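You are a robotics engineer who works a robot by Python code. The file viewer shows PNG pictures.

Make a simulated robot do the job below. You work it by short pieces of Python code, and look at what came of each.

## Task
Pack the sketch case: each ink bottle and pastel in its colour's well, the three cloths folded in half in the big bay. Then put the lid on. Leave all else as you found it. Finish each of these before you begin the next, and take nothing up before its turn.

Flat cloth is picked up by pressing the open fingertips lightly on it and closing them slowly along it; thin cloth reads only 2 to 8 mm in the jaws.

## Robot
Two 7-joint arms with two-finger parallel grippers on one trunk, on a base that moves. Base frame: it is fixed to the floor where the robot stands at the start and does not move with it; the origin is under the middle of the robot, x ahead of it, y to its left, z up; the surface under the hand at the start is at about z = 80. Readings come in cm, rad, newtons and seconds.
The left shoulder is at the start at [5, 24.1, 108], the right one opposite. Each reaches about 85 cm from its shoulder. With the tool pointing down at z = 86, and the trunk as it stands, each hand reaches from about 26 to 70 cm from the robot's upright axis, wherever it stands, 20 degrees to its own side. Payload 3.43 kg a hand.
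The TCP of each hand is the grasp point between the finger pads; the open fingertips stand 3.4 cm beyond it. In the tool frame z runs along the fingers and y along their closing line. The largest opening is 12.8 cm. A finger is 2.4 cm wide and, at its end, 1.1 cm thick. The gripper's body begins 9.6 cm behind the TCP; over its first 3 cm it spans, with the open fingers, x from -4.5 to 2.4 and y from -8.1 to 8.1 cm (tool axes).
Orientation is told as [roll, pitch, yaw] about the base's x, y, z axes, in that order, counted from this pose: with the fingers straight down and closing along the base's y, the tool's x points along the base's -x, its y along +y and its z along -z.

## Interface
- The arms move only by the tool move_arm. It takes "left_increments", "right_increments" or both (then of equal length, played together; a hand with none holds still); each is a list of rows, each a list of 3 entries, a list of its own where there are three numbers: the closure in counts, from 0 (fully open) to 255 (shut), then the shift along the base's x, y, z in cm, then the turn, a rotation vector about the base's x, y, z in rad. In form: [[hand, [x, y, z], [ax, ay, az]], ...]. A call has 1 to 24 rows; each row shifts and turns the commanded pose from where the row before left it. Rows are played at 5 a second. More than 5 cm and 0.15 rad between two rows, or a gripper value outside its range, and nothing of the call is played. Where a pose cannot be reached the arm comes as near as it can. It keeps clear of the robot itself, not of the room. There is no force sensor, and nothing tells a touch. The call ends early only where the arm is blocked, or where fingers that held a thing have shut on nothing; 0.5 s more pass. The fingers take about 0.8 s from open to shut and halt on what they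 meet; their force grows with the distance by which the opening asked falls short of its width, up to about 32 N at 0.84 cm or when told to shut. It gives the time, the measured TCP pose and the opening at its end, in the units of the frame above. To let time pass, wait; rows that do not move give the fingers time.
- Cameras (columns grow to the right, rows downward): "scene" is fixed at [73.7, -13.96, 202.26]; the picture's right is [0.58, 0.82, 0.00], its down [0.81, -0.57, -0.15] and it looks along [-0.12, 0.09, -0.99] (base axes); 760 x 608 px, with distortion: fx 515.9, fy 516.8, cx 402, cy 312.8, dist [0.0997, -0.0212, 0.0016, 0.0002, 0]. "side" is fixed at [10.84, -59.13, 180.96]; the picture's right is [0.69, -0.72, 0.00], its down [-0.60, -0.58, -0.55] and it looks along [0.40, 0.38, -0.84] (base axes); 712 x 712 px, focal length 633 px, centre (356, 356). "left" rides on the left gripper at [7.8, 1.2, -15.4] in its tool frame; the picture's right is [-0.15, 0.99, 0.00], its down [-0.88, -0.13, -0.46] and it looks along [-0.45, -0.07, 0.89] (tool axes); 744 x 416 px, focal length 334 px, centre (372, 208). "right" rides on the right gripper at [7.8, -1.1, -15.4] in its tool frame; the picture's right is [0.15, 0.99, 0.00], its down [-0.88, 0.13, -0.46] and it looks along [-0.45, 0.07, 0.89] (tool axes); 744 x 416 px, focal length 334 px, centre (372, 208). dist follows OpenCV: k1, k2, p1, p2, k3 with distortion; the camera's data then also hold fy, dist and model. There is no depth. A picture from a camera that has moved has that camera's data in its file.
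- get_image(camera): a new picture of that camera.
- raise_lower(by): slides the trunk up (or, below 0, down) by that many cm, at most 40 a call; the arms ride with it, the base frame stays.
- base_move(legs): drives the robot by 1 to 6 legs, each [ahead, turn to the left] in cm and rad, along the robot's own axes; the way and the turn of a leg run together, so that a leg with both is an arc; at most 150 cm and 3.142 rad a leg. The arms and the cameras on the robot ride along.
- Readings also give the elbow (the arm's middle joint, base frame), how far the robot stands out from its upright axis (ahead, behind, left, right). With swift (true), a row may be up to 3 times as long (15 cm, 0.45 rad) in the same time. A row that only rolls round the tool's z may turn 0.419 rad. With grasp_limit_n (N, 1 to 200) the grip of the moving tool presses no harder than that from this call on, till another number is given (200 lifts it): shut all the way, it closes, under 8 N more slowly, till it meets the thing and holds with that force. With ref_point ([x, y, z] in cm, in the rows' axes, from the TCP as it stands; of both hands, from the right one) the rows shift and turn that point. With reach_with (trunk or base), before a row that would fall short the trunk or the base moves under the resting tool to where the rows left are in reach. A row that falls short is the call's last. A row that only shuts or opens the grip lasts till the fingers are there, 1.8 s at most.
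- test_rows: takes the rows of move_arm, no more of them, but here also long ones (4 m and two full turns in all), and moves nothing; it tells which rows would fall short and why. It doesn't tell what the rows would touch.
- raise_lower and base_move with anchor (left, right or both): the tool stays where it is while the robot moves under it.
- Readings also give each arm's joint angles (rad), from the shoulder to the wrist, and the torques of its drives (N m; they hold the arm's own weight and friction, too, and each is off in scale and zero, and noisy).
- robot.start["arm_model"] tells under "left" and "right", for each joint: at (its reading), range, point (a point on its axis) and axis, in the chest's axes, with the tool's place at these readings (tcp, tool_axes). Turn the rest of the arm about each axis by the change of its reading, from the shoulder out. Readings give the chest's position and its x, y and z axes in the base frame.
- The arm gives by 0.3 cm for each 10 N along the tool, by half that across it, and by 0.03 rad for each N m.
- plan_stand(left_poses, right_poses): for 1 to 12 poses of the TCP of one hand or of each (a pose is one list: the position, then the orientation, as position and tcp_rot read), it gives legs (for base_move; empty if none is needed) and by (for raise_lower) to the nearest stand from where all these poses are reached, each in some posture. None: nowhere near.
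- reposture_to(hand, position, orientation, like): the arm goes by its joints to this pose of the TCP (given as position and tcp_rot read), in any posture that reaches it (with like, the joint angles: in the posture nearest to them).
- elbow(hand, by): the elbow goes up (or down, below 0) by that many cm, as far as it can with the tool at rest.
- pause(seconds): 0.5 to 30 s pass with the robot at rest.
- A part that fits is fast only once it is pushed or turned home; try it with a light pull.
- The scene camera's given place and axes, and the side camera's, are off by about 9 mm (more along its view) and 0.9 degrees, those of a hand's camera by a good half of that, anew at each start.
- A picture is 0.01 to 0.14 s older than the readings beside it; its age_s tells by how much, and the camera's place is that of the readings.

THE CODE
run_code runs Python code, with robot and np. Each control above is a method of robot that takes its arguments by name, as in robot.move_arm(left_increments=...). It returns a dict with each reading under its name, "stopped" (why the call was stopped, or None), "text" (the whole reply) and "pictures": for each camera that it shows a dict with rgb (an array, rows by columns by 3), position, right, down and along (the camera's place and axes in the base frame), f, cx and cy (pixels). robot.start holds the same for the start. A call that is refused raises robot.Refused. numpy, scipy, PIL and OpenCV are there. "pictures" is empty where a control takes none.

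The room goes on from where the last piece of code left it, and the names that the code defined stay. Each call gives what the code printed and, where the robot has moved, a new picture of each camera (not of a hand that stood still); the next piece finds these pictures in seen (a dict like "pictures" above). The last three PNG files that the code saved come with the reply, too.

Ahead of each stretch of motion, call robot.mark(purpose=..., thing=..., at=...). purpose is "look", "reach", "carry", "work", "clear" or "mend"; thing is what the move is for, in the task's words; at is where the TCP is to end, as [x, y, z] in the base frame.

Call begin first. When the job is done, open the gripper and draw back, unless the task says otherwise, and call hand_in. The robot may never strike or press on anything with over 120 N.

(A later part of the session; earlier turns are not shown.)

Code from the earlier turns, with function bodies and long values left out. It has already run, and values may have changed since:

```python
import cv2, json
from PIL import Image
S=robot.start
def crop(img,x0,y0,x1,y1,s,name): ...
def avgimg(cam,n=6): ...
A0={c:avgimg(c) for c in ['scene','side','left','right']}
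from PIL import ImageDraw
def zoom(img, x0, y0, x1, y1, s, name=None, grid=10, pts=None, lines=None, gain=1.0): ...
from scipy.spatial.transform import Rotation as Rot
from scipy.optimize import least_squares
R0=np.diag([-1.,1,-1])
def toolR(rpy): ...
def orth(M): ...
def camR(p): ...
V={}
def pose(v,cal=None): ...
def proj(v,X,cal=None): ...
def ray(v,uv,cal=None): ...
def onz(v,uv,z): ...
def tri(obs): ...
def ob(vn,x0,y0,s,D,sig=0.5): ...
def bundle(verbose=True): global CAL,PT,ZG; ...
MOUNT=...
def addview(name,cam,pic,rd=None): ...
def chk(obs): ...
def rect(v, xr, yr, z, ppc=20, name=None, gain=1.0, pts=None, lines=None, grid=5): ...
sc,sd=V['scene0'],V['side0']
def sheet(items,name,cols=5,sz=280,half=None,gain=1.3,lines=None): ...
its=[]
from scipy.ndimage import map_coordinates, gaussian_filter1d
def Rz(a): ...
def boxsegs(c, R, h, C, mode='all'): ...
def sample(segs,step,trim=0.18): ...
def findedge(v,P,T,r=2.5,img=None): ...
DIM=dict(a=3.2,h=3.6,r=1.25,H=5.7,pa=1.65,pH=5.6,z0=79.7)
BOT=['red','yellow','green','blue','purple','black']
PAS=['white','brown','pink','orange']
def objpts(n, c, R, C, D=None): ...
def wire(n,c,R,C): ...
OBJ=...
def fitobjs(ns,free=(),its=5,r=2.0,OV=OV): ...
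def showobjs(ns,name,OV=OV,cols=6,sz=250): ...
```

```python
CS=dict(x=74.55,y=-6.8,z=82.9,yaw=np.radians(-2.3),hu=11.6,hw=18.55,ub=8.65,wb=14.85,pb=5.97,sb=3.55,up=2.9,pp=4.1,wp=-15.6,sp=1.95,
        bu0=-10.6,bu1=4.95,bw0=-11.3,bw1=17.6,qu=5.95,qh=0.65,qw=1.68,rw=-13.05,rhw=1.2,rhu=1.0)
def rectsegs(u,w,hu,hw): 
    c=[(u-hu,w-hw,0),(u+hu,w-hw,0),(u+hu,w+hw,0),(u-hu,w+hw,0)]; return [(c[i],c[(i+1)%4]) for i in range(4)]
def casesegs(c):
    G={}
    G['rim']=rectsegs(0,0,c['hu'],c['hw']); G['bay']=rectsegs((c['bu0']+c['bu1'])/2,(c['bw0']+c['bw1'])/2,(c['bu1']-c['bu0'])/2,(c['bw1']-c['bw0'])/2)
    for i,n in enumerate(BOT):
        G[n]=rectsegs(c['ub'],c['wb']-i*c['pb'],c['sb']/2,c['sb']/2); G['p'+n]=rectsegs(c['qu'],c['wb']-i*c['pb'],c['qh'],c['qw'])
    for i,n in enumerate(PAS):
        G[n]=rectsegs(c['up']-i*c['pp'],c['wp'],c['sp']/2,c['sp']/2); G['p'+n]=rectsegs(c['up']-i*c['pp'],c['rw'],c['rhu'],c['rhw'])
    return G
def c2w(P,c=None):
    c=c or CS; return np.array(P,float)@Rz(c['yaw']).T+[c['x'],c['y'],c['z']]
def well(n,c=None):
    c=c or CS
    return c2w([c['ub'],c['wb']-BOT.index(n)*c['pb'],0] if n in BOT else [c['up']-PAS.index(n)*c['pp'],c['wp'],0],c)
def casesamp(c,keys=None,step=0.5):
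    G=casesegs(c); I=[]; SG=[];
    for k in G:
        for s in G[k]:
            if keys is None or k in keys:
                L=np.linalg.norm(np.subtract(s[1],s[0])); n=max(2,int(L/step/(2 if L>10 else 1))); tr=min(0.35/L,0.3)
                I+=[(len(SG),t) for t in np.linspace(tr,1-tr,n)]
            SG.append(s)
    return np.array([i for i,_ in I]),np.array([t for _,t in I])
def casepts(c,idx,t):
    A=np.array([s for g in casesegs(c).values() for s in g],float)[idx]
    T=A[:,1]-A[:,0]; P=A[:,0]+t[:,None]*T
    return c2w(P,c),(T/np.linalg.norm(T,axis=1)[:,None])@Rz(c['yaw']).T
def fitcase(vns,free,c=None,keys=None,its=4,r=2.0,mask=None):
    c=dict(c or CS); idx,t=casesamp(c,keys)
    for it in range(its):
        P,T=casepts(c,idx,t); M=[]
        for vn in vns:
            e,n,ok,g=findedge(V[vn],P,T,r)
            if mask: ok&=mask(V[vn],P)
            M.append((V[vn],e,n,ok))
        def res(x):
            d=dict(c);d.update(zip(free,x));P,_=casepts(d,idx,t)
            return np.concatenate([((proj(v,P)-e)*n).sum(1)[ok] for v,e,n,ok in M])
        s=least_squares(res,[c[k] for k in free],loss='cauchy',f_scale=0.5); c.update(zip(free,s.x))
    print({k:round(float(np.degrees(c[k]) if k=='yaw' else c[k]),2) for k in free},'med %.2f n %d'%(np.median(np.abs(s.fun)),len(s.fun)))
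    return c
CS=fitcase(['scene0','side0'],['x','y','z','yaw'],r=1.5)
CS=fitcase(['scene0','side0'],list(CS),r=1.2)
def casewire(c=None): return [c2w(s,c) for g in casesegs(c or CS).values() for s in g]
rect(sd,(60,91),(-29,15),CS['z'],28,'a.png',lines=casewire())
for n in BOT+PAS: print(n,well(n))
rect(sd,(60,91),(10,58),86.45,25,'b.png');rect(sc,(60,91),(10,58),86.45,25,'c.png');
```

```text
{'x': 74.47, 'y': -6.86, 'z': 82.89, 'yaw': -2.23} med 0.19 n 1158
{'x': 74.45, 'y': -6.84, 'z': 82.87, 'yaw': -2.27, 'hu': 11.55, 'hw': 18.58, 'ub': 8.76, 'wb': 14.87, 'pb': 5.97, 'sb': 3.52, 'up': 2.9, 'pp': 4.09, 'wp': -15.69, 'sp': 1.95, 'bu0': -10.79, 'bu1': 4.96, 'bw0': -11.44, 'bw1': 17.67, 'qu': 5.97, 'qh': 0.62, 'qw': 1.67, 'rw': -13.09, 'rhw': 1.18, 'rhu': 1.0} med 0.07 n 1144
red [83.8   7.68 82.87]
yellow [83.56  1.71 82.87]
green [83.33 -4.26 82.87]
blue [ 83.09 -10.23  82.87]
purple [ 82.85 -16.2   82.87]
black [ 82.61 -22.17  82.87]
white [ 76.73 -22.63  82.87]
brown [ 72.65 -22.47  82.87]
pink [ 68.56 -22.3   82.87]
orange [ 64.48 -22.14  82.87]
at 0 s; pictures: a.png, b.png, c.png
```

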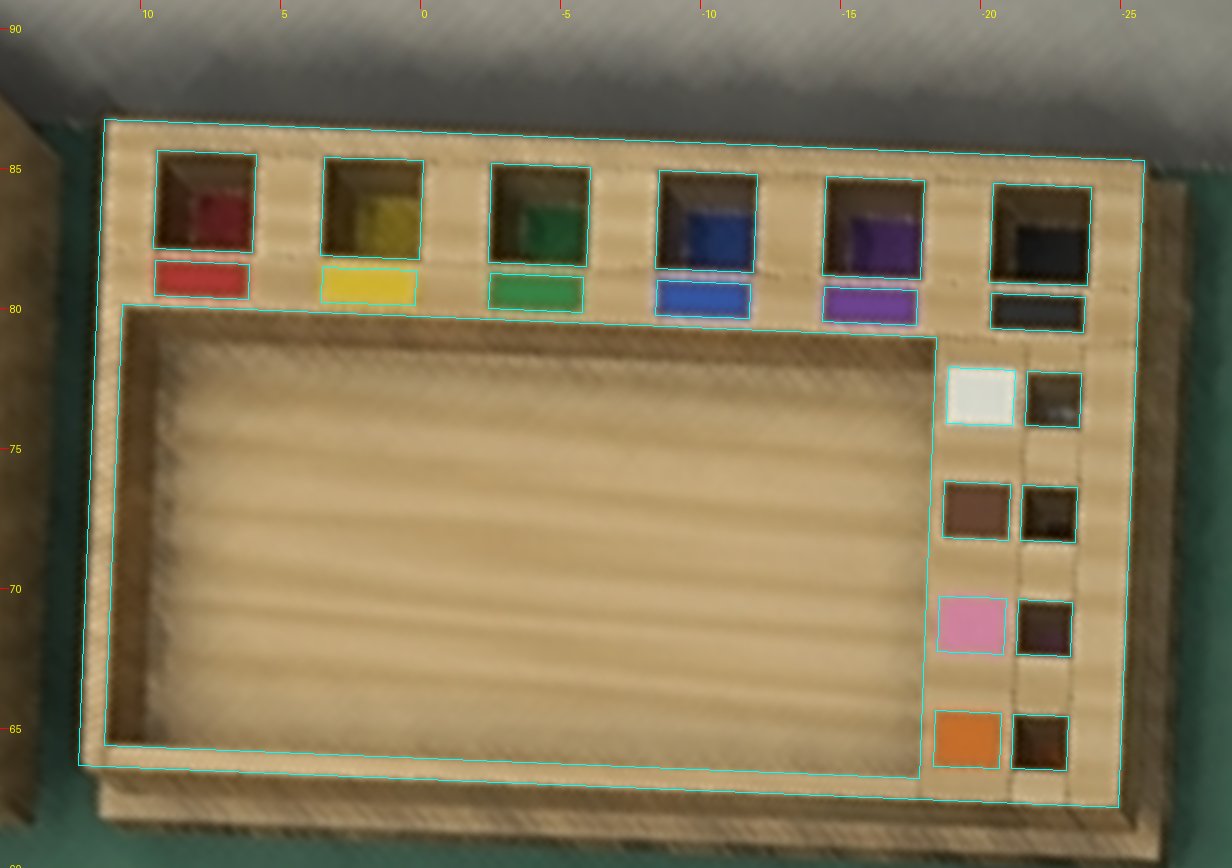

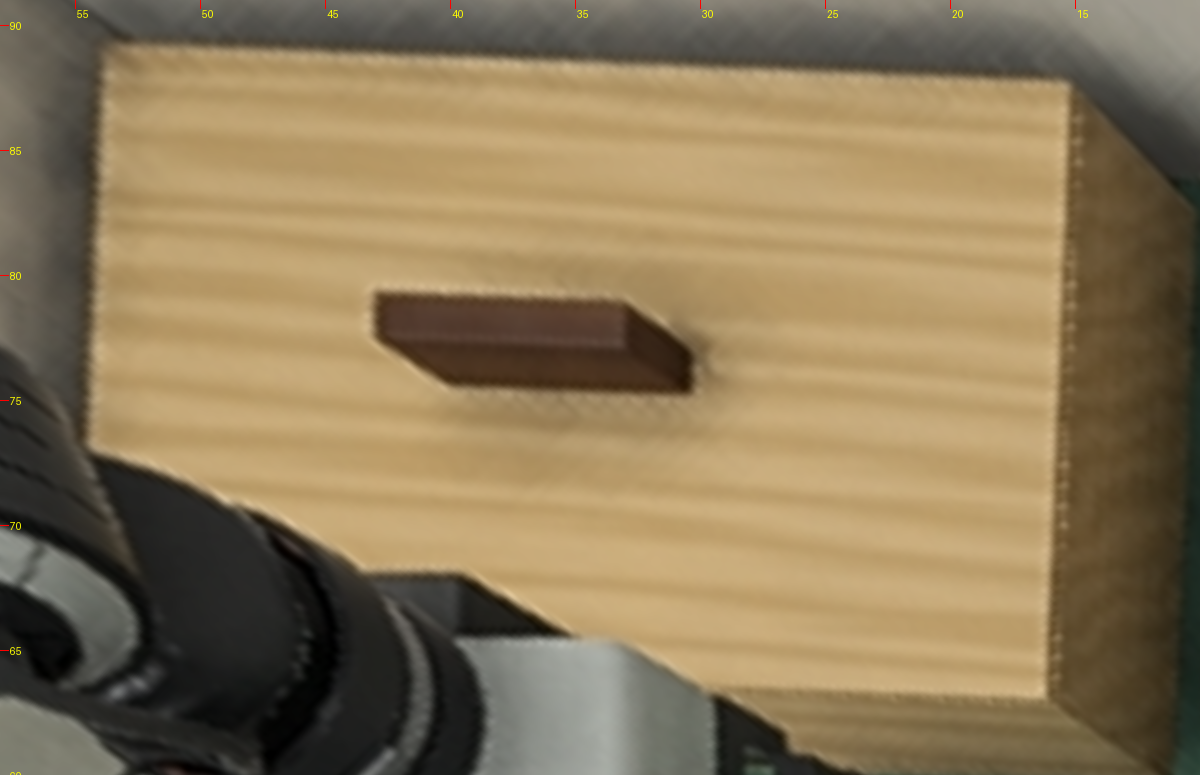

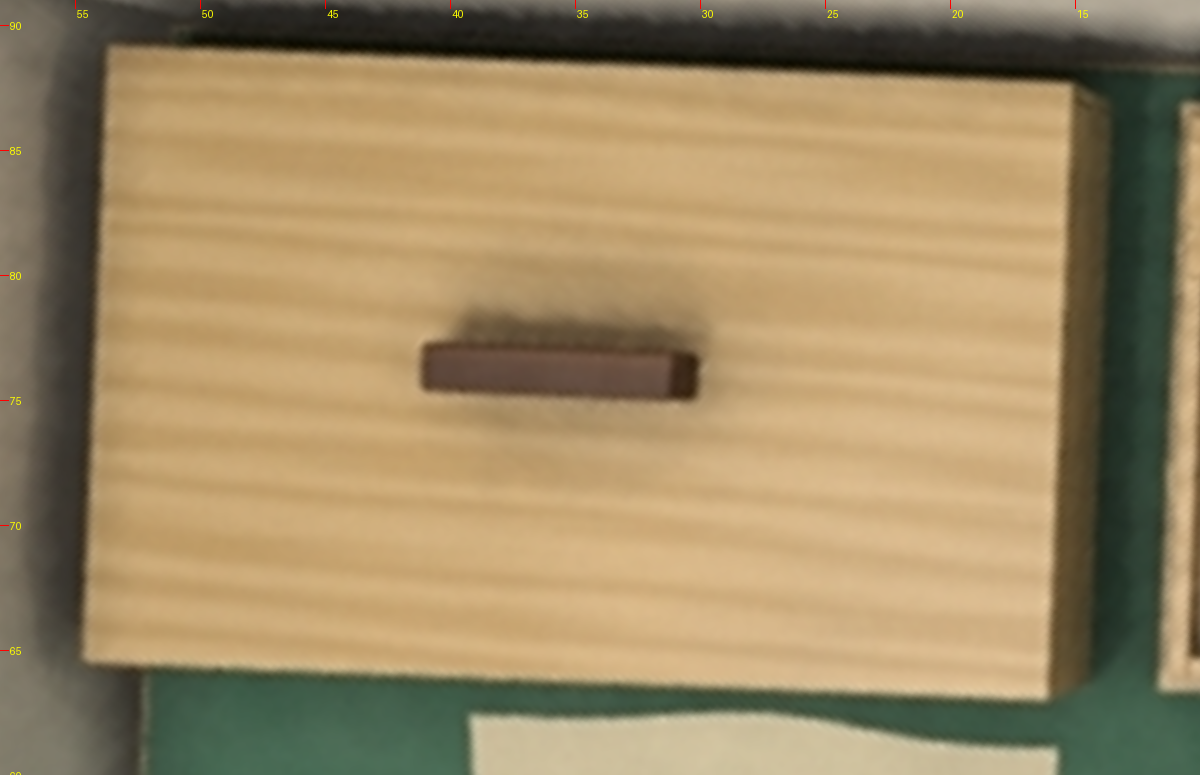

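```python
AM=S['arm_model']
def rodr(a,t):
    K=np.array([[0,-a[2],a[1]],[a[2],0,-a[0]],[-a[1],a[0],0]]); return np.eye(3)+np.sin(t)*K+(1-np.cos(t))*K@K
KM={h:dict(at=np.array(m['at']),P=np.array(m['point']),A=np.array(m['axis'])/np.linalg.norm(m['axis'],axis=1)[:,None],tcp=np.array(m['tcp']),R=orth(np.array(m['tool_axes']).T),rg=np.array(m['range'])) for h,m in AM.items()}
def fk(h,q):
    m=KM[h]; R=np.eye(3);t=np.zeros(3);Ps=[];As=[]
    for i in range(7):
        Ps.append(R@m['P'][i]+t);As.append(R@m['A'][i]); Ri=rodr(m['A'][i],q[i]-m['at'][i]); t=t+R@(m['P'][i]-Ri@m['P'][i]); R=R@Ri
    return R@m['tcp']+t,R@m['R'],np.array(Ps),np.array(As)
def ik(h,p,R,q0,n=80):
    m=KM[h];q=np.array(q0,float);mid=m['rg'].mean(1);sp=(m['rg'][:,1]-m['rg'][:,0])/2
    for it in range(n):
        x,Rx,Ps,As=fk(h,q); e=np.r_[p-x,20*Rot.from_matrix(R@Rx.T).as_rotvec()]
        J=np.r_[np.cross(As,x-Ps).T,20*As.T]; Ji=J.T@np.linalg.inv(J@J.T+1.0*np.eye(6))
        g=-((q-mid)/sp)**7*0.3 if it<n-15 else 0*q
        dq=Ji@e+(np.eye(7)-Ji@J)@g; dq*=min(1,0.3/np.abs(dq).max()); q=np.clip(q+dq,m['rg'][:,0],m['rg'][:,1])
    return q,np.linalg.norm(e)
def GR(psi,th=0,roll=0): return Rz(np.radians(psi))@Rot.from_euler('y',-np.radians(th)).as_matrix()@Rot.from_euler('x',np.radians(roll)).as_matrix()@R0
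def rpy(R): return Rot.from_matrix(R@R0.T).as_euler('xyz')
def tochest(p,R,b):  # b=(x,y,heading deg,chest z)
    B=Rz(np.radians(b[2])); return B.T@(np.array(p)-[b[0],b[1],b[3]]),B.T@R
def reach(h,p,R,b,q0=None,lab=''):
    pc,Rc=tochest(p,R,b); q,e=ik(h,pc,Rc,KM[h]['at'] if q0 is None else q0); Ps=fk(h,q)[2]; B=Rz(np.radians(b[2]))
    mg=np.minimum(q-KM[h]['rg'][:,0],KM[h]['rg'][:,1]-q)
    print('%-16s %s err %.1f  d %.1f margin %.2f(j%d) q'%(lab,h[0],e,np.linalg.norm(Ps[5]-Ps[1]),mg.min(),mg.argmin()+1),q,'elb',(B@Ps[3]+[b[0],b[1],b[3]]).round(0),'cam',(pc+Rc@[7.8,0,-15.4]).round(0))
    return q
def gpose(n,base,psi,th):
    R=GR(psi,th); fw=np.array([np.cos(np.radians(psi)),np.sin(np.radians(psi)),0]); s=np.sin(np.radians(th))
    tip=np.array(base)+([0,0,2.3+1.15*s]+fw*0.7*s if n in BOT else [0,0,3.1+1.15*s]+fw*0.9*s)
    return tip-3.4*R[:,2],R
def opos(n): return np.r_[OBJ[n][:2],DIM['z0']]
def wpos(n): return well(n)-[0,0,2.0]
b0=(0,0,0,108);b1=(15,0,0,108)
for n,h,b,k,th in [('green','left',b0,0,28),('blue','right',b0,-1,25),('red','left',b1,0,22),('red','left',b1,-1,22),('black','right',b1,0,18),('purple','right',b1,0,18),('yellow','right',b1,0,28),('white','right',b1,1,12),('white','right',b1,0,0),('brown','right',b1,0,15),('pink','right',b1,1,10),('pink','left',b1,0,25),('orange','right',b1,-1,20),('orange','right',b1,0,20)]:
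    reach(h,*gpose(n,opos(n),np.degrees(OBJ[n][2])+90*k,th),b,lab=n+' pick')
    reach(h,*gpose(n,wpos(n),-2.3,th),b1,lab='   well')
```

```text
green pick       l err 0.0  d 22.7 margin 0.00(j4) q [ 1.66  0.92 -1.73  2.51 -2.1   1.39 -1.71] elb [ 25.  48. 110.] cam [ 24.  18. -12.]
   well          l err 0.0  d 58.1 margin 0.27(j2) q [ 1.62 -0.13 -1.7   0.76 -1.83  1.2  -2.21] elb [ 50.  18. 109.] cam [ 53.  -4. -11.]
blue pick        r err 0.0  d 37.2 margin 0.55(j4) q [-0.2   1.98 -0.12  1.97 -1.77  1.17 -1.37] elb [  9. -53. 120.] cam [ 34. -42. -12.]
   well          r err 18.4  d 51.3 margin 0.00(j1) q [-1.15  2.57  1.07  1.28 -1.56  1.01 -2.07] elb [ 45. -40. 118.] cam [ 53. -10. -11.]
red pick         l err 0.0  d 25.5 margin 0.10(j4) q [ 1.76  0.75 -1.77  2.41 -1.92  1.39 -1.61] elb [ 44.  44. 112.] cam [ 24.  15. -11.]
   well          l err 0.0  d 56.3 margin 0.57(j2) q [ 1.64  0.17 -1.69  0.93 -1.72  1.24 -2.37] elb [ 51.  27. 110.] cam [ 55.   8. -10.]
red pick         l err 15.3  d 34.8 margin 0.00(j7) q [ 1.09  0.85 -1.    2.06 -1.53  1.57 -3.  ] elb [40. 46. 99.] cam [ 41.  26. -11.]
   well          l err 0.0  d 56.3 margin 0.57(j2) q [ 1.64  0.17 -1.69  0.93 -1.72  1.24 -2.37] elb [ 51.  27. 110.] cam [ 55.   8. -10.]
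black pick       r err 3.5  d 22.7 margin 0.00(j4) q [-0.66  2.25  0.6   2.51 -1.76  0.91 -1.9 ] elb [ 34. -48. 123.] cam [ 21. -24. -10.]
   well          r err 10.0  d 53.8 margin 0.00(j1) q [-1.15  2.57  0.95  1.12 -1.26  1.03 -2.49] elb [ 45. -40. 118.] cam [ 55. -22.  -9.]
purple pick      r err 0.0  d 27.9 margin 0.19(j4) q [-0.8   2.36  0.7   2.33 -1.69  0.96 -1.74] elb [ 37. -45. 123.] cam [ 28. -21. -10.]
   well          r err 15.2  d 53.5 margin 0.00(j1) q [-1.15  2.57  1.02  1.14 -1.33  1.06 -2.36] elb [ 45. -40. 118.] cam [ 55. -16.  -9.]
yellow pick      r err 1.4  d 51.8 margin 0.00(j7) q [-1.09  2.07  0.76  1.25 -1.26  0.81 -3.  ] elb [ 35. -51. 114.] cam [ 46. -51. -12.]
   well          r err 30.5  d 50.5 margin 0.00(j1) q [-1.15  2.57  1.15  1.33 -1.71  1.07 -1.78] elb [ 45. -39. 118.] cam [ 53.   2. -11.]
white pick       r err 9.8  d 22.7 margin 0.00(j4) q [-0.88  1.93  0.94  2.51 -1.41  1.17 -3.  ] elb [ 30. -53. 115.] cam [ 23. -29.  -8.]
   well          r err 3.8  d 51.3 margin 0.00(j1) q [-1.15  2.57  0.98  1.28 -1.26  1.15 -2.44] elb [ 45. -40. 118.] cam [ 50. -22.  -7.]
white pick       r err 4.4  d 22.7 margin 0.00(j4) q [-0.74  2.36  0.85  2.51 -1.32  1.07 -1.49] elb [ 37. -45. 124.] cam [ 16. -17.  -6.]
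   well          r err 11.4  d 55.7 margin 0.00(j1) q [-1.15  2.57  0.97  0.98 -1.05  1.36 -2.65] elb [ 45. -40. 118.] cam [ 54. -22.  -5.]
brown pick       r err 0.0  d 43.0 margin 0.60(j7) q [-0.32  1.87  0.11  1.71 -1.49  1.12 -2.4 ] elb [ 25. -54. 116.] cam [ 34. -48.  -9.]
   well          r err 0.0  d 46.0 margin 0.01(j2) q [-1.05  2.55  0.86  1.57 -1.33  1.03 -2.27] elb [ 44. -40. 120.] cam [ 45. -22.  -8.]
pink pick        r err 24.1  d 36.0 margin 0.00(j1) q [-1.15  2.57  1.38  2.01 -1.49  1.15 -2.16] elb [ 45. -39. 119.] cam [27.  4. -8.]
   well          r err 0.0  d 44.2 margin 0.04(j2) q [-1.01  2.52  0.85  1.66 -1.27  1.09 -2.25] elb [ 43. -41. 121.] cam [ 43. -22.  -7.]
pink pick        l err 5.0  d 22.7 margin 0.00(j4) q [ 1.67  1.   -1.67  2.51 -1.95  1.31 -2.03] elb [ 38.  49. 110.] cam [ 21.  21. -11.]
   well          l err 9.8  d 58.7 margin 0.00(j2) q [ 1.63 -0.4  -1.63  0.7  -1.89  1.4  -1.9 ] elb [ 48.  10. 109.] cam [ 39. -22. -10.]
orange pick      r err 6.8  d 55.9 margin 0.00(j1) q [-1.15  2.57  0.79  0.97 -1.29  1.14 -1.9 ] elb [ 45. -40. 118.] cam [ 58. -27. -10.]
   well          r err 0.0  d 35.7 margin 0.15(j2) q [-0.87  2.42  0.76  2.03 -1.57  0.96 -1.91] elb [ 39. -44. 122.] cam [ 36. -22.  -9.]
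orange pick      r err 26.4  d 57.6 margin 0.00(j1) q [-1.15  2.36  1.35  0.81 -1.05  1.31 -3.  ] elb [ 41. -45. 117.] cam [ 57. -46. -10.]
   well          r err 0.0  d 35.7 margin 0.15(j2) q [-0.87  2.42  0.76  2.03 -1.57  0.96 -1.91] elb [ 39. -44. 122.] cam [ 36. -22.  -9.]
at 0 s; pictures: none, as the robot has not moved
```

```python
rng=np.random.default_rng(0)
def allik(h,p,R,b,N=40):
    pc,Rc=tochest(p,R,b); out=[]
    for i in range(N):
        rg=KM[h]['rg']; q,e=ik(h,pc,Rc,rng.uniform(rg[:,0],rg[:,1]))
        if e<0.05 and not any(np.abs(q-o).max()<0.7 for o in out): out.append(q)
    for q in out: print('   ',q,'elb',(Rz(np.radians(b[2]))@fk(h,q)[2][3]+[b[0],b[1],b[3]]).round(0))
    return out
print('blue pick');_=allik('right',*gpose('blue',opos('blue'),-70,25),b0)
print('blue well');_=allik('right',*gpose('blue',wpos('blue'),-2.3,25),b1)
r=robot.test_rows(right_increments=[[0,[25,10,-10],[0,-0.4,0]],[0,[12,13,-8],[0,0,0]]]); print(r['text'])
r=robot.test_rows(right_increments=[[0,[10,-20,-10],[0,0,-1.2]]]); print(r['text']); print(r.keys())
```

```text
blue pick
    [ 2.5   0.2   2.54  1.96 -0.28  0.2  -2.21] elb [ 24. -31. 131.]
    [ 2.02 -0.24  2.05  1.96 -1.67 -0.68 -0.45] elb [ 33. -18. 120.]
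    [-0.2   1.99 -0.12  1.97 -1.76  1.16 -1.37] elb [  9. -52. 120.]
    [ 1.1   1.56 -1.13  1.97 -2.02  1.58 -1.51] elb [  7. -55. 108.]
    [ 0.49  1.55 -0.51  1.96  1.11 -1.59  1.62] elb [  7. -55. 107.]
    [ 1.51  1.56 -1.54  1.96  1.12 -1.57  1.63] elb [  7. -55. 108.]
    [-0.25  1.63  0.18  1.96  1.16 -1.52  1.66] elb [  7. -55. 110.]
    [ 1.99 -0.26  2.02  1.96  1.5   0.72  2.69] elb [ 33. -18. 120.]
    [ 1.06 -0.24  1.08  1.96 -1.08 -1.63 -0.25] elb [ 32. -18.  94.]
blue well
    [ 1.62  0.27 -1.67  1.11 -1.84  1.25 -2.2 ] elb [ 50. -31. 109.]
    [ 1.58  0.28 -1.59  1.11  1.24 -1.29  0.93] elb [ 50. -31. 108.]
    [ 1.   -0.34  0.03  1.11  2.82  1.7  -2.99] elb [ 46. -14.  94.]
    [ 1.2   0.13 -0.83  1.11  0.6  -1.62  0.68] elb [ 49. -27.  98.]
right hand would fall short: row 2 (row 2: joint 1, 2 at its end (1 is at the shoulder); short by 10.9 cm and 0.0 rad; another posture of the arm reaches the last pose; with reach_with the robot looks for a place from which the rows are in reach)
every row is in reach
dict_keys(['stopped', 'text', 'every row is in reach', 'pictures'])
at 0 s; pictures: scene, side
```

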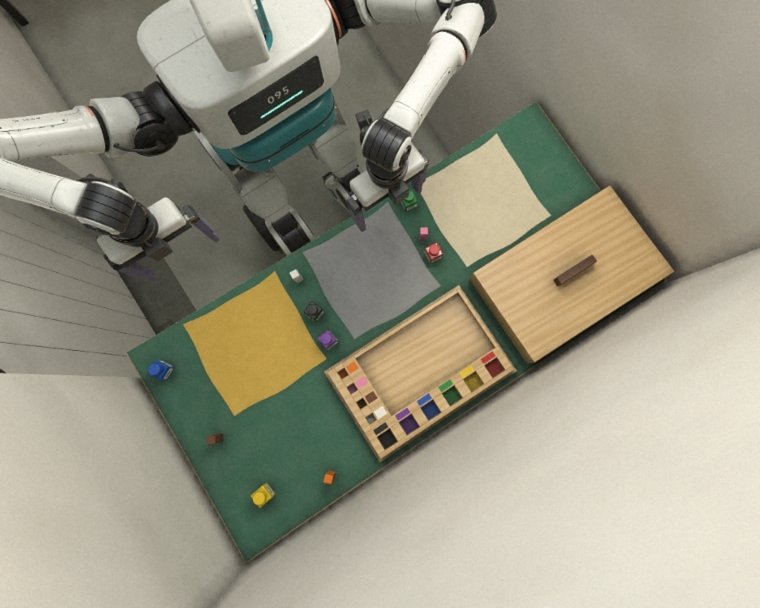

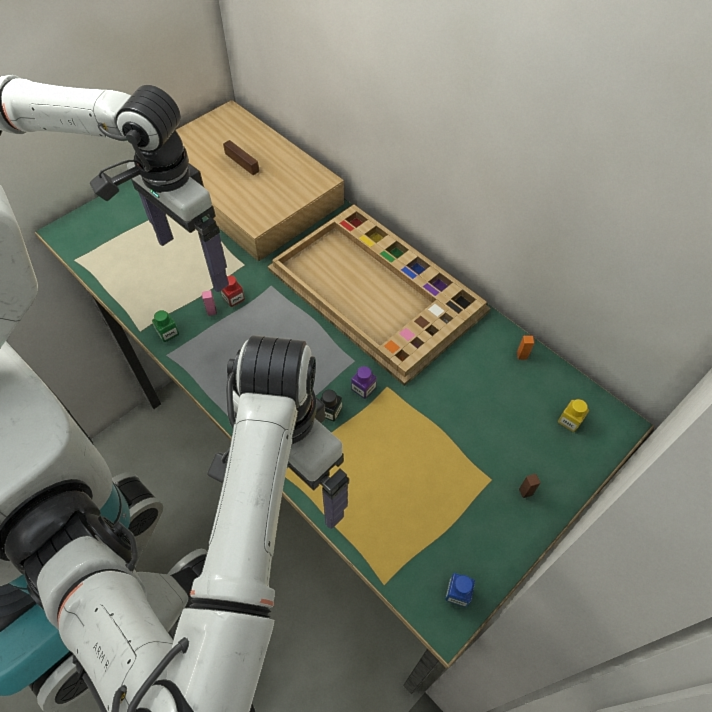

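```python
def ikswivel(h,p,R,b,q0,ez):
    # IK with wanted elbow height
    pc,Rc=tochest(p,R,b)
    def f(q):
        x,Rx,Ps,As=fk(h,q); return np.r_[x-pc,20*Rot.from_matrix(Rc@Rx.T).as_rotvec(),0.1*(Ps[3][2]+b[3]-ez)]
    s=least_squares(f,q0,bounds=(KM[h]['rg'][:,0],KM[h]['rg'][:,1])); return s.x,np.linalg.norm(s.fun[:6])
HP=np.array([[x,y,z] for x in(-4.5,2.4) for y in(-8.1,8.1) for z in(-9.6,-14)]+[[x,y,3.4] for x in(-1.2,1.2) for y in(-7.5,7.5)]+[[10.5,y,z] for y in(-3,3) for z in(-13,-18)])
pb,Rb=gpose('blue',opos('blue'),np.degrees(OBJ['blue'][2])-90,25)
hov=pb+np.array([0,0,7.])-4*Rb[:,2]*0+np.array([-1,3,0]); print(pb,hov)
qs=np.array(S['right_joint angles'])
for ez in (108,112,116,120):
    q,e=ikswivel('right',hov,Rb,b0,[1.9,1.2,-1.9,2,-1.8,1.2,-1.4],ez); print(ez,q,e)
    for t in np.linspace(0,1,7):
        x,Rx,Ps,As=fk('right',qs+t*(q-qs)); x=x+[0,0,108]; H=x+HP@Rx.T
        print('    ',x.round(0),Rx[:,2],'elb',(Ps[3]+[0,0,108]).round(0),'hand miny %.1f minz %.1f'%(H[:,1].min(),H[:,2].min()))
qR=np.array([1.62,0.27,-1.67,1.11,-1.84,1.25,-2.2]); b1=(15.5,0,0,108)
for n,h,b,k,th in [('green','left',b0,1,28),('red','left',b1,0,22),('black','right',b1,-1,18),('purple','right',b1,0,18),('yellow','right',b1,0,28),('white','right',b1,-1,20),('brown','right',b1,0,15),('pink','right',b1,1,10),('pink','right',b1,0,10),('orange','right',b1,-1,22),('orange','right',b1,0,20)]:
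    reach(h,*gpose(n,opos(n),np.degrees(OBJ[n][2])+90*k,th),b,qR,lab=n+' pick')
    reach(h,*gpose(n,wpos(n),-2.3,th),b1,qR,lab='   well')
```

```text
[ 39.09 -54.49  85.76] [ 38.09 -51.49  92.76]
108 [ 1.24  1.53 -1.02  2.04 -1.93  1.82 -1.5 ] 2.0153170548947438e-11
     [ 29. -33. 107.] [-0. -0. -1.] elb [  5. -50. 126.] hand miny -41.2 minz 104.0
     [ 30. -39. 106.] [ 0.06 -0.04 -1.  ] elb [  2. -51. 122.] hand miny -47.9 minz 102.0
     [ 31. -44. 103.] [ 0.09 -0.09 -0.99] elb [  1. -53. 119.] hand miny -52.6 minz 99.2
     [ 32. -48. 100.] [ 0.1  -0.14 -0.99] elb [  2. -54. 115.] hand miny -55.3 minz 95.9
     [ 33. -50.  97.] [ 0.11 -0.2  -0.97] elb [  3. -55. 112.] hand miny -56.2 minz 92.7
     [ 35. -51.  94.] [ 0.12 -0.29 -0.95] elb [  5. -55. 109.] hand miny -56.4 minz 90.3
     [ 38. -51.  93.] [ 0.15 -0.4  -0.91] elb [  8. -55. 108.] hand miny -56.4 minz 89.2
112 [ 2.73  1.5  -2.57  2.04 -1.87  1.75 -1.47] 0.04086150740357404
     [ 29. -33. 107.] [-0. -0. -1.] elb [  5. -50. 126.] hand miny -41.2 minz 104.0
     [ 29. -41. 105.] [ 0.09  0.02 -1.  ] elb [ -1. -52. 121.] hand miny -50.8 minz 101.4
     [ 28. -46. 101.] [ 0.13  0.06 -0.99] elb [ -2. -53. 115.] hand miny -55.8 minz 96.2
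     [ 30. -47.  96.] [ 0.13  0.07 -0.99] elb [ -1. -55. 110.] hand miny -56.8 minz 91.1
     [ 33. -47.  92.] [ 0.12 -0.   -0.99] elb [  3. -55. 107.] hand miny -55.3 minz 87.9
     [ 36. -48.  91.] [ 0.13 -0.16 -0.98] elb [  6. -55. 108.] hand miny -54.1 minz 87.3
     [ 38. -51.  93.] [ 0.14 -0.4  -0.91] elb [  8. -55. 110.] hand miny -56.4 minz 89.2
116 [ 2.73  1.49 -2.57  2.04 -1.87  1.75 -1.47] 0.13100061068803706
     [ 29. -33. 107.] [-0. -0. -1.] elb [  5. -50. 126.] hand miny -41.2 minz 104.0
     [ 29. -41. 105.] [ 0.09  0.02 -1.  ] elb [ -1. -52. 121.] hand miny -50.8 minz 101.3
     [ 29. -46. 101.] [ 0.13  0.06 -0.99] elb [ -2. -53. 115.] hand miny -55.8 minz 96.2
     [ 30. -47.  96.] [ 0.13  0.07 -0.99] elb [ -1. -55. 110.] hand miny -56.7 minz 91.1
     [ 33. -47.  92.] [ 0.12  0.   -0.99] elb [  3. -55. 107.] hand miny -55.2 minz 87.9
     [ 36. -48.  91.] [ 0.12 -0.16 -0.98] elb [  6. -55. 108.] hand miny -54.0 minz 87.3
     [ 38. -51.  93.] [ 0.14 -0.4  -0.91] elb [  8. -55. 111.] hand miny -56.4 minz 89.2
120 [ 2.72  1.49 -2.57  2.04 -1.86  1.74 -1.47] 0.21911635066870097
     [ 29. -33. 107.] [-0. -0. -1.] elb [  5. -50. 126.] hand miny -41.2 minz 104.0
     [ 29. -41. 105.] [ 0.09  0.02 -1.  ] elb [ -1. -52. 121.] hand miny -50.8 minz 101.3
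     [ 29. -46. 100.] [ 0.13  0.06 -0.99] elb [ -2. -54. 115.] hand miny -55.7 minz 96.1
     [ 30. -47.  95.] [ 0.13  0.07 -0.99] elb [ -1. -55. 110.] hand miny -56.6 minz 91.0
     [ 33. -47.  92.] [ 0.11  0.   -0.99] elb [  3. -55. 107.] hand miny -55.1 minz 87.9
     [ 36. -48.  91.] [ 0.12 -0.16 -0.98] elb [  6. -55. 108.] hand miny -53.9 minz 87.3
     [ 38. -51.  93.] [ 0.14 -0.4  -0.91] elb [  8. -55. 111.] hand miny -56.4 minz 89.1
green pick       l err 0.0  d 37.6 margin 0.42(j6) q [ 1.98  0.25 -2.03  1.95 -1.42  1.59 -0.23] elb [ 33.  30. 119.] cam [ 35.  -0. -12.]
   well          l err 0.0  d 57.7 margin 0.29(j2) q [ 1.62 -0.11 -1.7   0.81 -1.83  1.2  -2.18] elb [ 51.  19. 109.] cam [ 52.  -4. -11.]
red pick         l err 0.0  d 25.0 margin 0.08(j4) q [ 1.75  0.75 -1.77  2.43 -1.92  1.4  -1.59] elb [ 44.  44. 112.] cam [ 24.  15. -11.]
   well          l err 0.0  d 55.8 margin 0.58(j2) q [ 1.64  0.18 -1.69  0.97 -1.72  1.24 -2.35] elb [ 51.  28. 110.] cam [ 54.   8. -10.]
black pick       r err 0.0  d 27.9 margin 0.19(j4) q [ 1.96  0.61 -1.95  2.33 -1.52  1.55 -0.27] elb [ 45. -40. 117.] cam [ 28.  -7. -10.]
   well          r err 0.0  d 54.1 margin 0.53(j7) q [ 1.65  0.5  -1.67  1.1  -1.67  1.29 -2.47] elb [ 49. -37. 110.] cam [ 54. -22.  -9.]
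purple pick      r err 0.0  d 27.4 margin 0.17(j4) q [ 1.69  1.02 -1.69  2.34 -1.84  1.43 -1.83] elb [ 38. -49. 110.] cam [ 27. -21. -10.]
   well          r err 0.0  d 54.9 margin 0.61(j7) q [ 1.65  0.36 -1.68  1.04 -1.68  1.3  -2.39] elb [ 50. -33. 110.] cam [ 54. -16.  -9.]
yellow pick      r err 0.4  d 51.4 margin 0.00(j7) q [ 1.53  1.19 -1.57  1.28 -1.63  1.05 -3.  ] elb [ 34. -52. 108.] cam [ 45. -51. -12.]
   well          r err 0.0  d 57.1 margin 0.34(j2) q [ 1.63 -0.06 -1.72  0.86 -1.85  1.23 -2.1 ] elb [ 51. -20. 109.] cam [ 53.   2. -11.]
white pick       r err 0.0  d 24.4 margin 0.06(j4) q [ 2.02  0.47 -1.92  2.45 -1.27  1.5   0.38] elb [ 46. -36. 120.] cam [ 25.  -5. -10.]
   well          r err 0.0  d 47.4 margin 0.70(j6) q [ 1.69  0.69 -1.69  1.5  -1.74  1.3  -2.26] elb [ 45. -42. 111.] cam [ 48. -22.  -9.]
brown pick       r err 0.0  d 42.6 margin 0.59(j6) q [ 1.51  1.51 -1.47  1.73 -1.74  1.42 -2.41] elb [ 24. -55. 108.] cam [ 34. -48.  -9.]
   well          r err 0.0  d 45.5 margin 0.63(j6) q [ 1.71  0.73 -1.7   1.59 -1.67  1.37 -2.23] elb [ 45. -43. 111.] cam [ 45. -22.  -8.]
pink pick        r err 0.0  d 41.6 margin 0.34(j2) q [ 1.76 -0.06 -1.67  1.78 -1.53  1.31 -2.29] elb [ 51. -20. 114.] cam [27.  4. -8.]
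   well          r err 0.0  d 43.7 margin 0.58(j6) q [ 1.74  0.77 -1.71  1.68 -1.6   1.43 -2.19] elb [ 44. -44. 112.] cam [ 42. -22.  -7.]
pink pick        r err 0.0  d 46.0 margin 0.13(j2) q [ 1.85 -0.28 -1.72  1.57 -1.42  1.48 -0.75] elb [ 49. -14. 116.] cam [23. 19. -8.]
   well          r err 0.0  d 43.7 margin 0.58(j6) q [ 1.74  0.77 -1.71  1.68 -1.6   1.43 -2.19] elb [ 44. -44. 112.] cam [ 42. -22.  -7.]
orange pick      r err 0.0  d 55.1 margin 0.61(j6) q [ 1.66  0.61 -1.73  1.02 -1.82  1.4  -1.84] elb [ 47. -40. 110.] cam [ 57. -27. -10.]
   well          r err 0.0  d 34.3 margin 0.43(j4) q [ 1.72  0.94 -1.69  2.08 -1.86  1.38 -1.93] elb [ 40. -48. 111.] cam [ 35. -22.  -9.]
orange pick      r err 16.3  d 57.8 margin 0.00(j7) q [ 1.47  0.72 -1.29  0.79 -1.56  1.39 -3.  ] elb [ 45. -43. 106.] cam [ 56. -46. -10.]
   well          r err 0.0  d 35.2 margin 0.47(j4) q [ 1.73  0.93 -1.7   2.05 -1.81  1.39 -1.95] elb [ 40. -48. 111.] cam [ 36. -22.  -9.]
at 0 s; pictures: none, as the robot has not moved
```

```python
from scipy.spatial.transform import Slerp
RD=S; LOG=[]
def cur(h): return np.array(RD[h+'_position'],float),toolR(RD[h+'_tcp_rot'])
CMD={h:cur(h) for h in('left','right')}; GRIP={'left':0,'right':0}
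def cnt(g): return int(round(np.clip(255*(1-g/12.8),0,255)))
def dense(p0,R0_,wps,blend):
    Ps=[np.array(p0,float)]+[np.array(w[0],float) for w in wps]; Rs=[R0_]
    for w in wps: Rs.append(Rs[-1] if len(w)<2 or w[1] is None else w[1])
    n=len(Ps); sl=Slerp(np.arange(n),Rot.from_matrix(np.array(Rs)))
    L=[max(np.linalg.norm(Ps[i+1]-Ps[i]),1e-6) for i in range(n-1)]
    lin=lambda u:np.array([np.interp(u,np.arange(n),np.array(Ps)[:,k]) for k in range(3)])
    U=np.linspace(0,n-1,200*(n-1)+1); P=lin(U).T.copy(); Q=sl(U).as_matrix()
    for i in range(1,n-1):
        b=blend[i-1] if np.ndim(blend) else blend
        if b<=0: continue
        a=min(b/L[i-1],.5);c=min(b/L[i],.5); m=(U>i-a)&(U<i+c); t=((U[m]-(i-a))/(a+c))[:,None]
        P[m]=(1-t)**2*lin(i-a)+2*t*(1-t)*Ps[i]+t**2*lin(i+c)
        ra=(sl(i-a)*sl(i).inv()).as_rotvec(); rc=(sl(i+c)*sl(i).inv()).as_rotvec()
        Q[m]=(Rot.from_rotvec((1-t)**2*ra+t**2*rc)*sl(i)).as_matrix()
    return U,P,Q
def plan(h,wps,v=4.4,w=0.14,blend=4,n=None,acc=0.45,dec=0.35,start=None):
    p0,R0_=start or CMD[h]; U,P,Q=dense(p0,R0_,wps,blend)
    ds=np.maximum(np.linalg.norm(np.diff(P,axis=0),axis=1)/v,(Rot.from_matrix(Q[1:])*Rot.from_matrix(Q[:-1]).inv()).magnitude()/w)+1e-9
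    s=np.r_[0,np.cumsum(ds)]; sm=(s[1:]+s[:-1])/2
    sp=np.minimum(1,np.minimum(np.sqrt(2*acc*sm),np.sqrt(2*dec*(s[-1]-sm)))); t=np.r_[0,np.cumsum(ds/np.maximum(sp,1e-3))]
    N=max(n or 1,int(np.ceil(t[-1]))); tt=np.linspace(0,t[-1],N+1)[1:]
    Pn=np.array([np.interp(tt,t,P[:,k]) for k in range(3)]).T; Qn=Slerp(t,Rot.from_matrix(Q))(np.clip(tt,0,t[-1])).as_matrix()
    return [(Pn[i],Qn[i]) for i in range(N)]
def torows(h,poses,grip=None,start=None):
    p,R=start or CMD[h]; rows=[]
    if grip is None: grip=GRIP[h]
    if np.ndim(grip)==0: grip=[grip]*len(poses)
    grip=list(grip)+[grip[-1]]*(len(poses)-len(grip))
    for (q,Q),g in zip(poses,grip):
        rows.append([int(g),[float(x) for x in q-p],[float(x) for x in Rot.from_matrix(Q@R.T).as_rotvec()]]); p,R=q,Q
    return rows
def status(hs=('left','right')):
    for h in hs:
        p,R=cur(h); print(h,p,np.degrees(RD[h+'_tcp_rot']).round(1),'gap',RD[h+'_finger_gap'],'err',p-CMD[h][0],np.degrees(Rot.from_matrix(R@CMD[h][1].T).as_rotvec()).round(1),'q',np.array(RD[h+'_joint angles']),'elb',RD[h+'_elbow'])
    print('t',RD['time'],'base',RD['robot x, y, heading'],'chest',RD['chest position'],'stopped',RD['stopped'])
def took(r,sync=()):
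    global RD
    RD=r; LOG.append({k:v for k,v in r.items() if k!='pictures'})
    for h in sync: CMD[h]=cur(h)
def go(L=None,Rr=None,gl=None,gr=None,**kw):
    n=max(len(L or []),len(Rr or [])); D={}
    for h,ps,g in(('left',L,gl),('right',Rr,gr)):
        if ps: ps=list(ps)+[ps[-1]]*(n-len(ps)); D[h]=(ps,torows(h,ps,g))
    k=int(np.ceil(n/24)); cuts=np.linspace(0,n,k+1).round().astype(int)
    for a,b in zip(cuts[:-1],cuts[1:]):
        r=robot.move_arm(**{h+'_increments':D[h][1][a:b] for h in D},**kw); took(r)
        for h in D: CMD[h]=D[h][0][b-1]; GRIP[h]=D[h][1][b-1][0]
        if r['stopped']:
            print('STOPPED',r['stopped'],r['text'][:600])
            for h in D: CMD[h]=cur(h)
            return False
    return True
def test(L=None,Rr=None):
    n=max(len(L or []),len(Rr or [])); kw={}
    for h,ps in(('left',L),('right',Rr)):
        if ps:
            ps=list(ps)+[ps[-1]]*(n-len(ps)); st=int(np.ceil(n/24)); ps=ps[::-1][::st][::-1]; kw[h+'_increments']=torows(h,ps)
    r=robot.test_rows(**kw); print('test',n,'rows:',r['text']); return r['every row is in reach']
def snap(name,cam,n=4): return addview(name,cam,avgimg(cam,n),RD)
def mark(p,t,at): robot.mark(purpose=p,thing=t,at=[float(x) for x in at])
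def base(): 
    c=RD['chest position'];ax=np.array(RD['chest axes']); return (c[0],c[1],np.degrees(np.arctan2(ax[0][1],ax[0][0])),c[2])
pb,Rb=gpose('blue',opos('blue'),np.degrees(OBJ['blue'][2])-90,27)
hov=pb+np.array([0.5,3.5,7.5])
q,e=ikswivel('right',hov,Rb,b0,[1.6,1.3,-1.6,2,-1.8,1.4,-1.4],106); print(hov,q,e)
for t in np.linspace(0,1,7):
    x,Rx,Ps,As=fk('right',qs+t*(q-qs)); x=x+[0,0,108]; H=x+HP@Rx.T
    print('    ',x.round(0),Rx[:,2],'elb',(Ps[3]+[0,0,108]).round(0),'hand miny %.1f minz %.1f'%(H[:,1].min(),H[:,2].min()))
pg,Rg=gpose('green',opos('green'),np.degrees(OBJ['green'][2])+90,28)
Lp=plan('left',[(pg+[0,-1.5,6.5],Rg)]); test(L=Lp+[(pg,Rg)])
```

```text
[ 39.56 -50.91  93.24] [ 0.95  1.43 -0.69  2.03 -2.02  1.91 -1.51] 4.074743759232104e-13
     [ 29. -33. 107.] [-0. -0. -1.] elb [  5. -50. 126.] hand miny -41.2 minz 104.0
     [ 30. -39. 106.] [ 0.06 -0.05 -1.  ] elb [  3. -52. 122.] hand miny -47.5 minz 101.9
     [ 31. -44. 103.] [ 0.09 -0.11 -0.99] elb [  3. -53. 118.] hand miny -52.1 minz 99.1
     [ 33. -47. 100.] [ 0.11 -0.17 -0.98] elb [  3. -54. 115.] hand miny -54.8 minz 96.0
     [ 34. -50.  97.] [ 0.11 -0.24 -0.96] elb [  5. -55. 111.] hand miny -56.0 minz 93.0
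     [ 37. -51.  95.] [ 0.13 -0.33 -0.94] elb [  7. -55. 108.] hand miny -56.4 minz 90.7
     [ 40. -51.  93.] [ 0.16 -0.43 -0.89] elb [ 10. -55. 106.] hand miny -55.9 minz 89.7
test 14 rows: every row is in reach
at 0 s; pictures: scene, side
```

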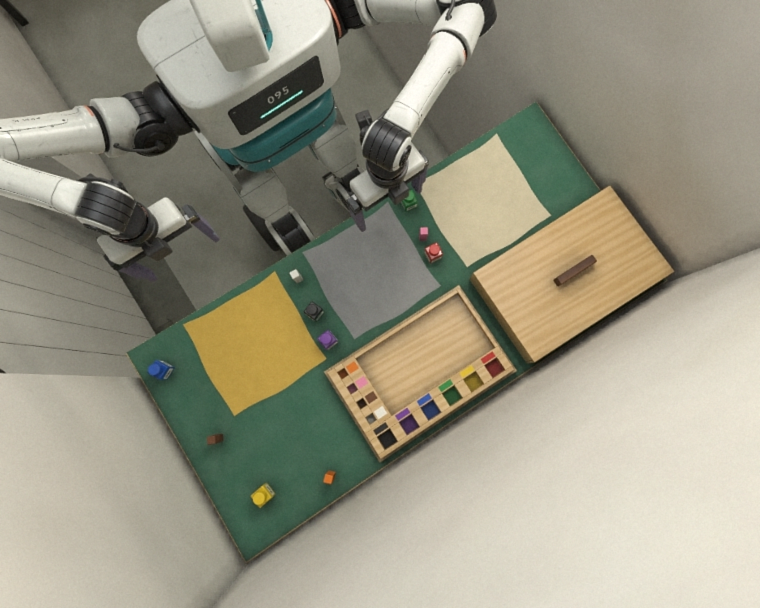

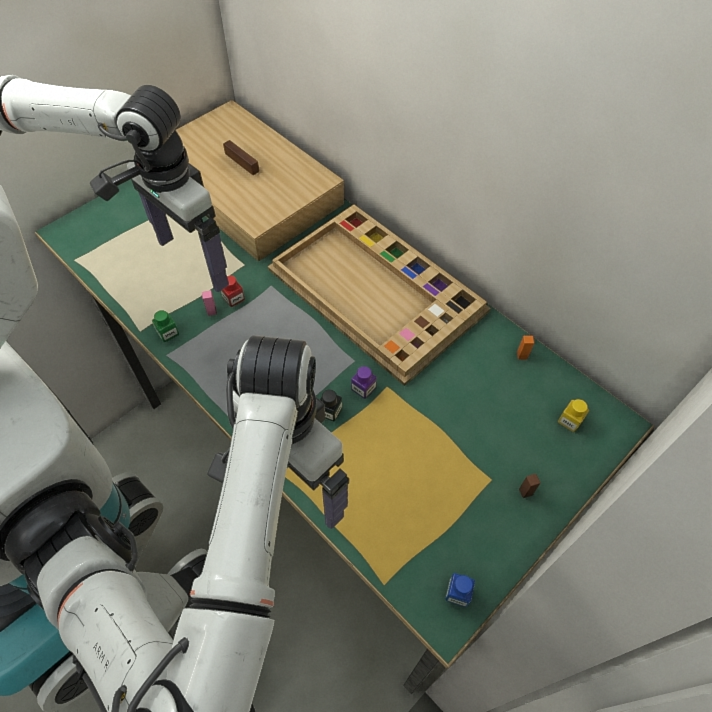

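```python
mark('reach','blue ink bottle',pb)
r=robot.reposture_to(hand='right',position=hov.tolist(),orientation=rpy(Rb).tolist(),like=q.tolist()); took(r); CMD['right']=(hov,Rb)
mark('reach','green ink bottle',pg)
go(L=Lp,gl=np.linspace(0,cnt(5.5),len(Lp)-2))
status()
snap('right1','right');snap('left1','left')
for n,vn in(('blue','right1'),('green','left1')):
    v=V[vn]; print(vn,v['Rt'].T@(v['Ctold']-v['tcp']))
showobjs(['blue','green'],'a.png',dict(blue=['right1'],green=['left1']),2,500)
```

```text
left [38.54 12.19 92.17] [  0.2 -28.   77. ] gap 5.51 err [ 0.02 -0.04 -0.06] [ 0.1  0.1 -0.1] q [ 2.28  0.14 -2.13  1.89 -1.13  1.49 -0.37] elb [29.2, 26.9, 127.3]
right [ 39.57 -50.9   93.23] [ -0.1 -26.9 -69.8] gap 12.81 err [ 0.01  0.01 -0.01] [0.  0.1 0.1] q [ 0.93  1.42 -0.65  2.03 -2.02  1.92 -1.51] elb [10.6, -54.6, 105.7]
t 5.5 base [-0.16, 0.26, 0.001] chest [0.01, -0.01, 107.95] stopped None
right1 [  7.7   -1.11 -15.46]
left1 [  7.8    1.03 -15.26]
at 5 s; pictures: scene, right, left, side, a.png
```

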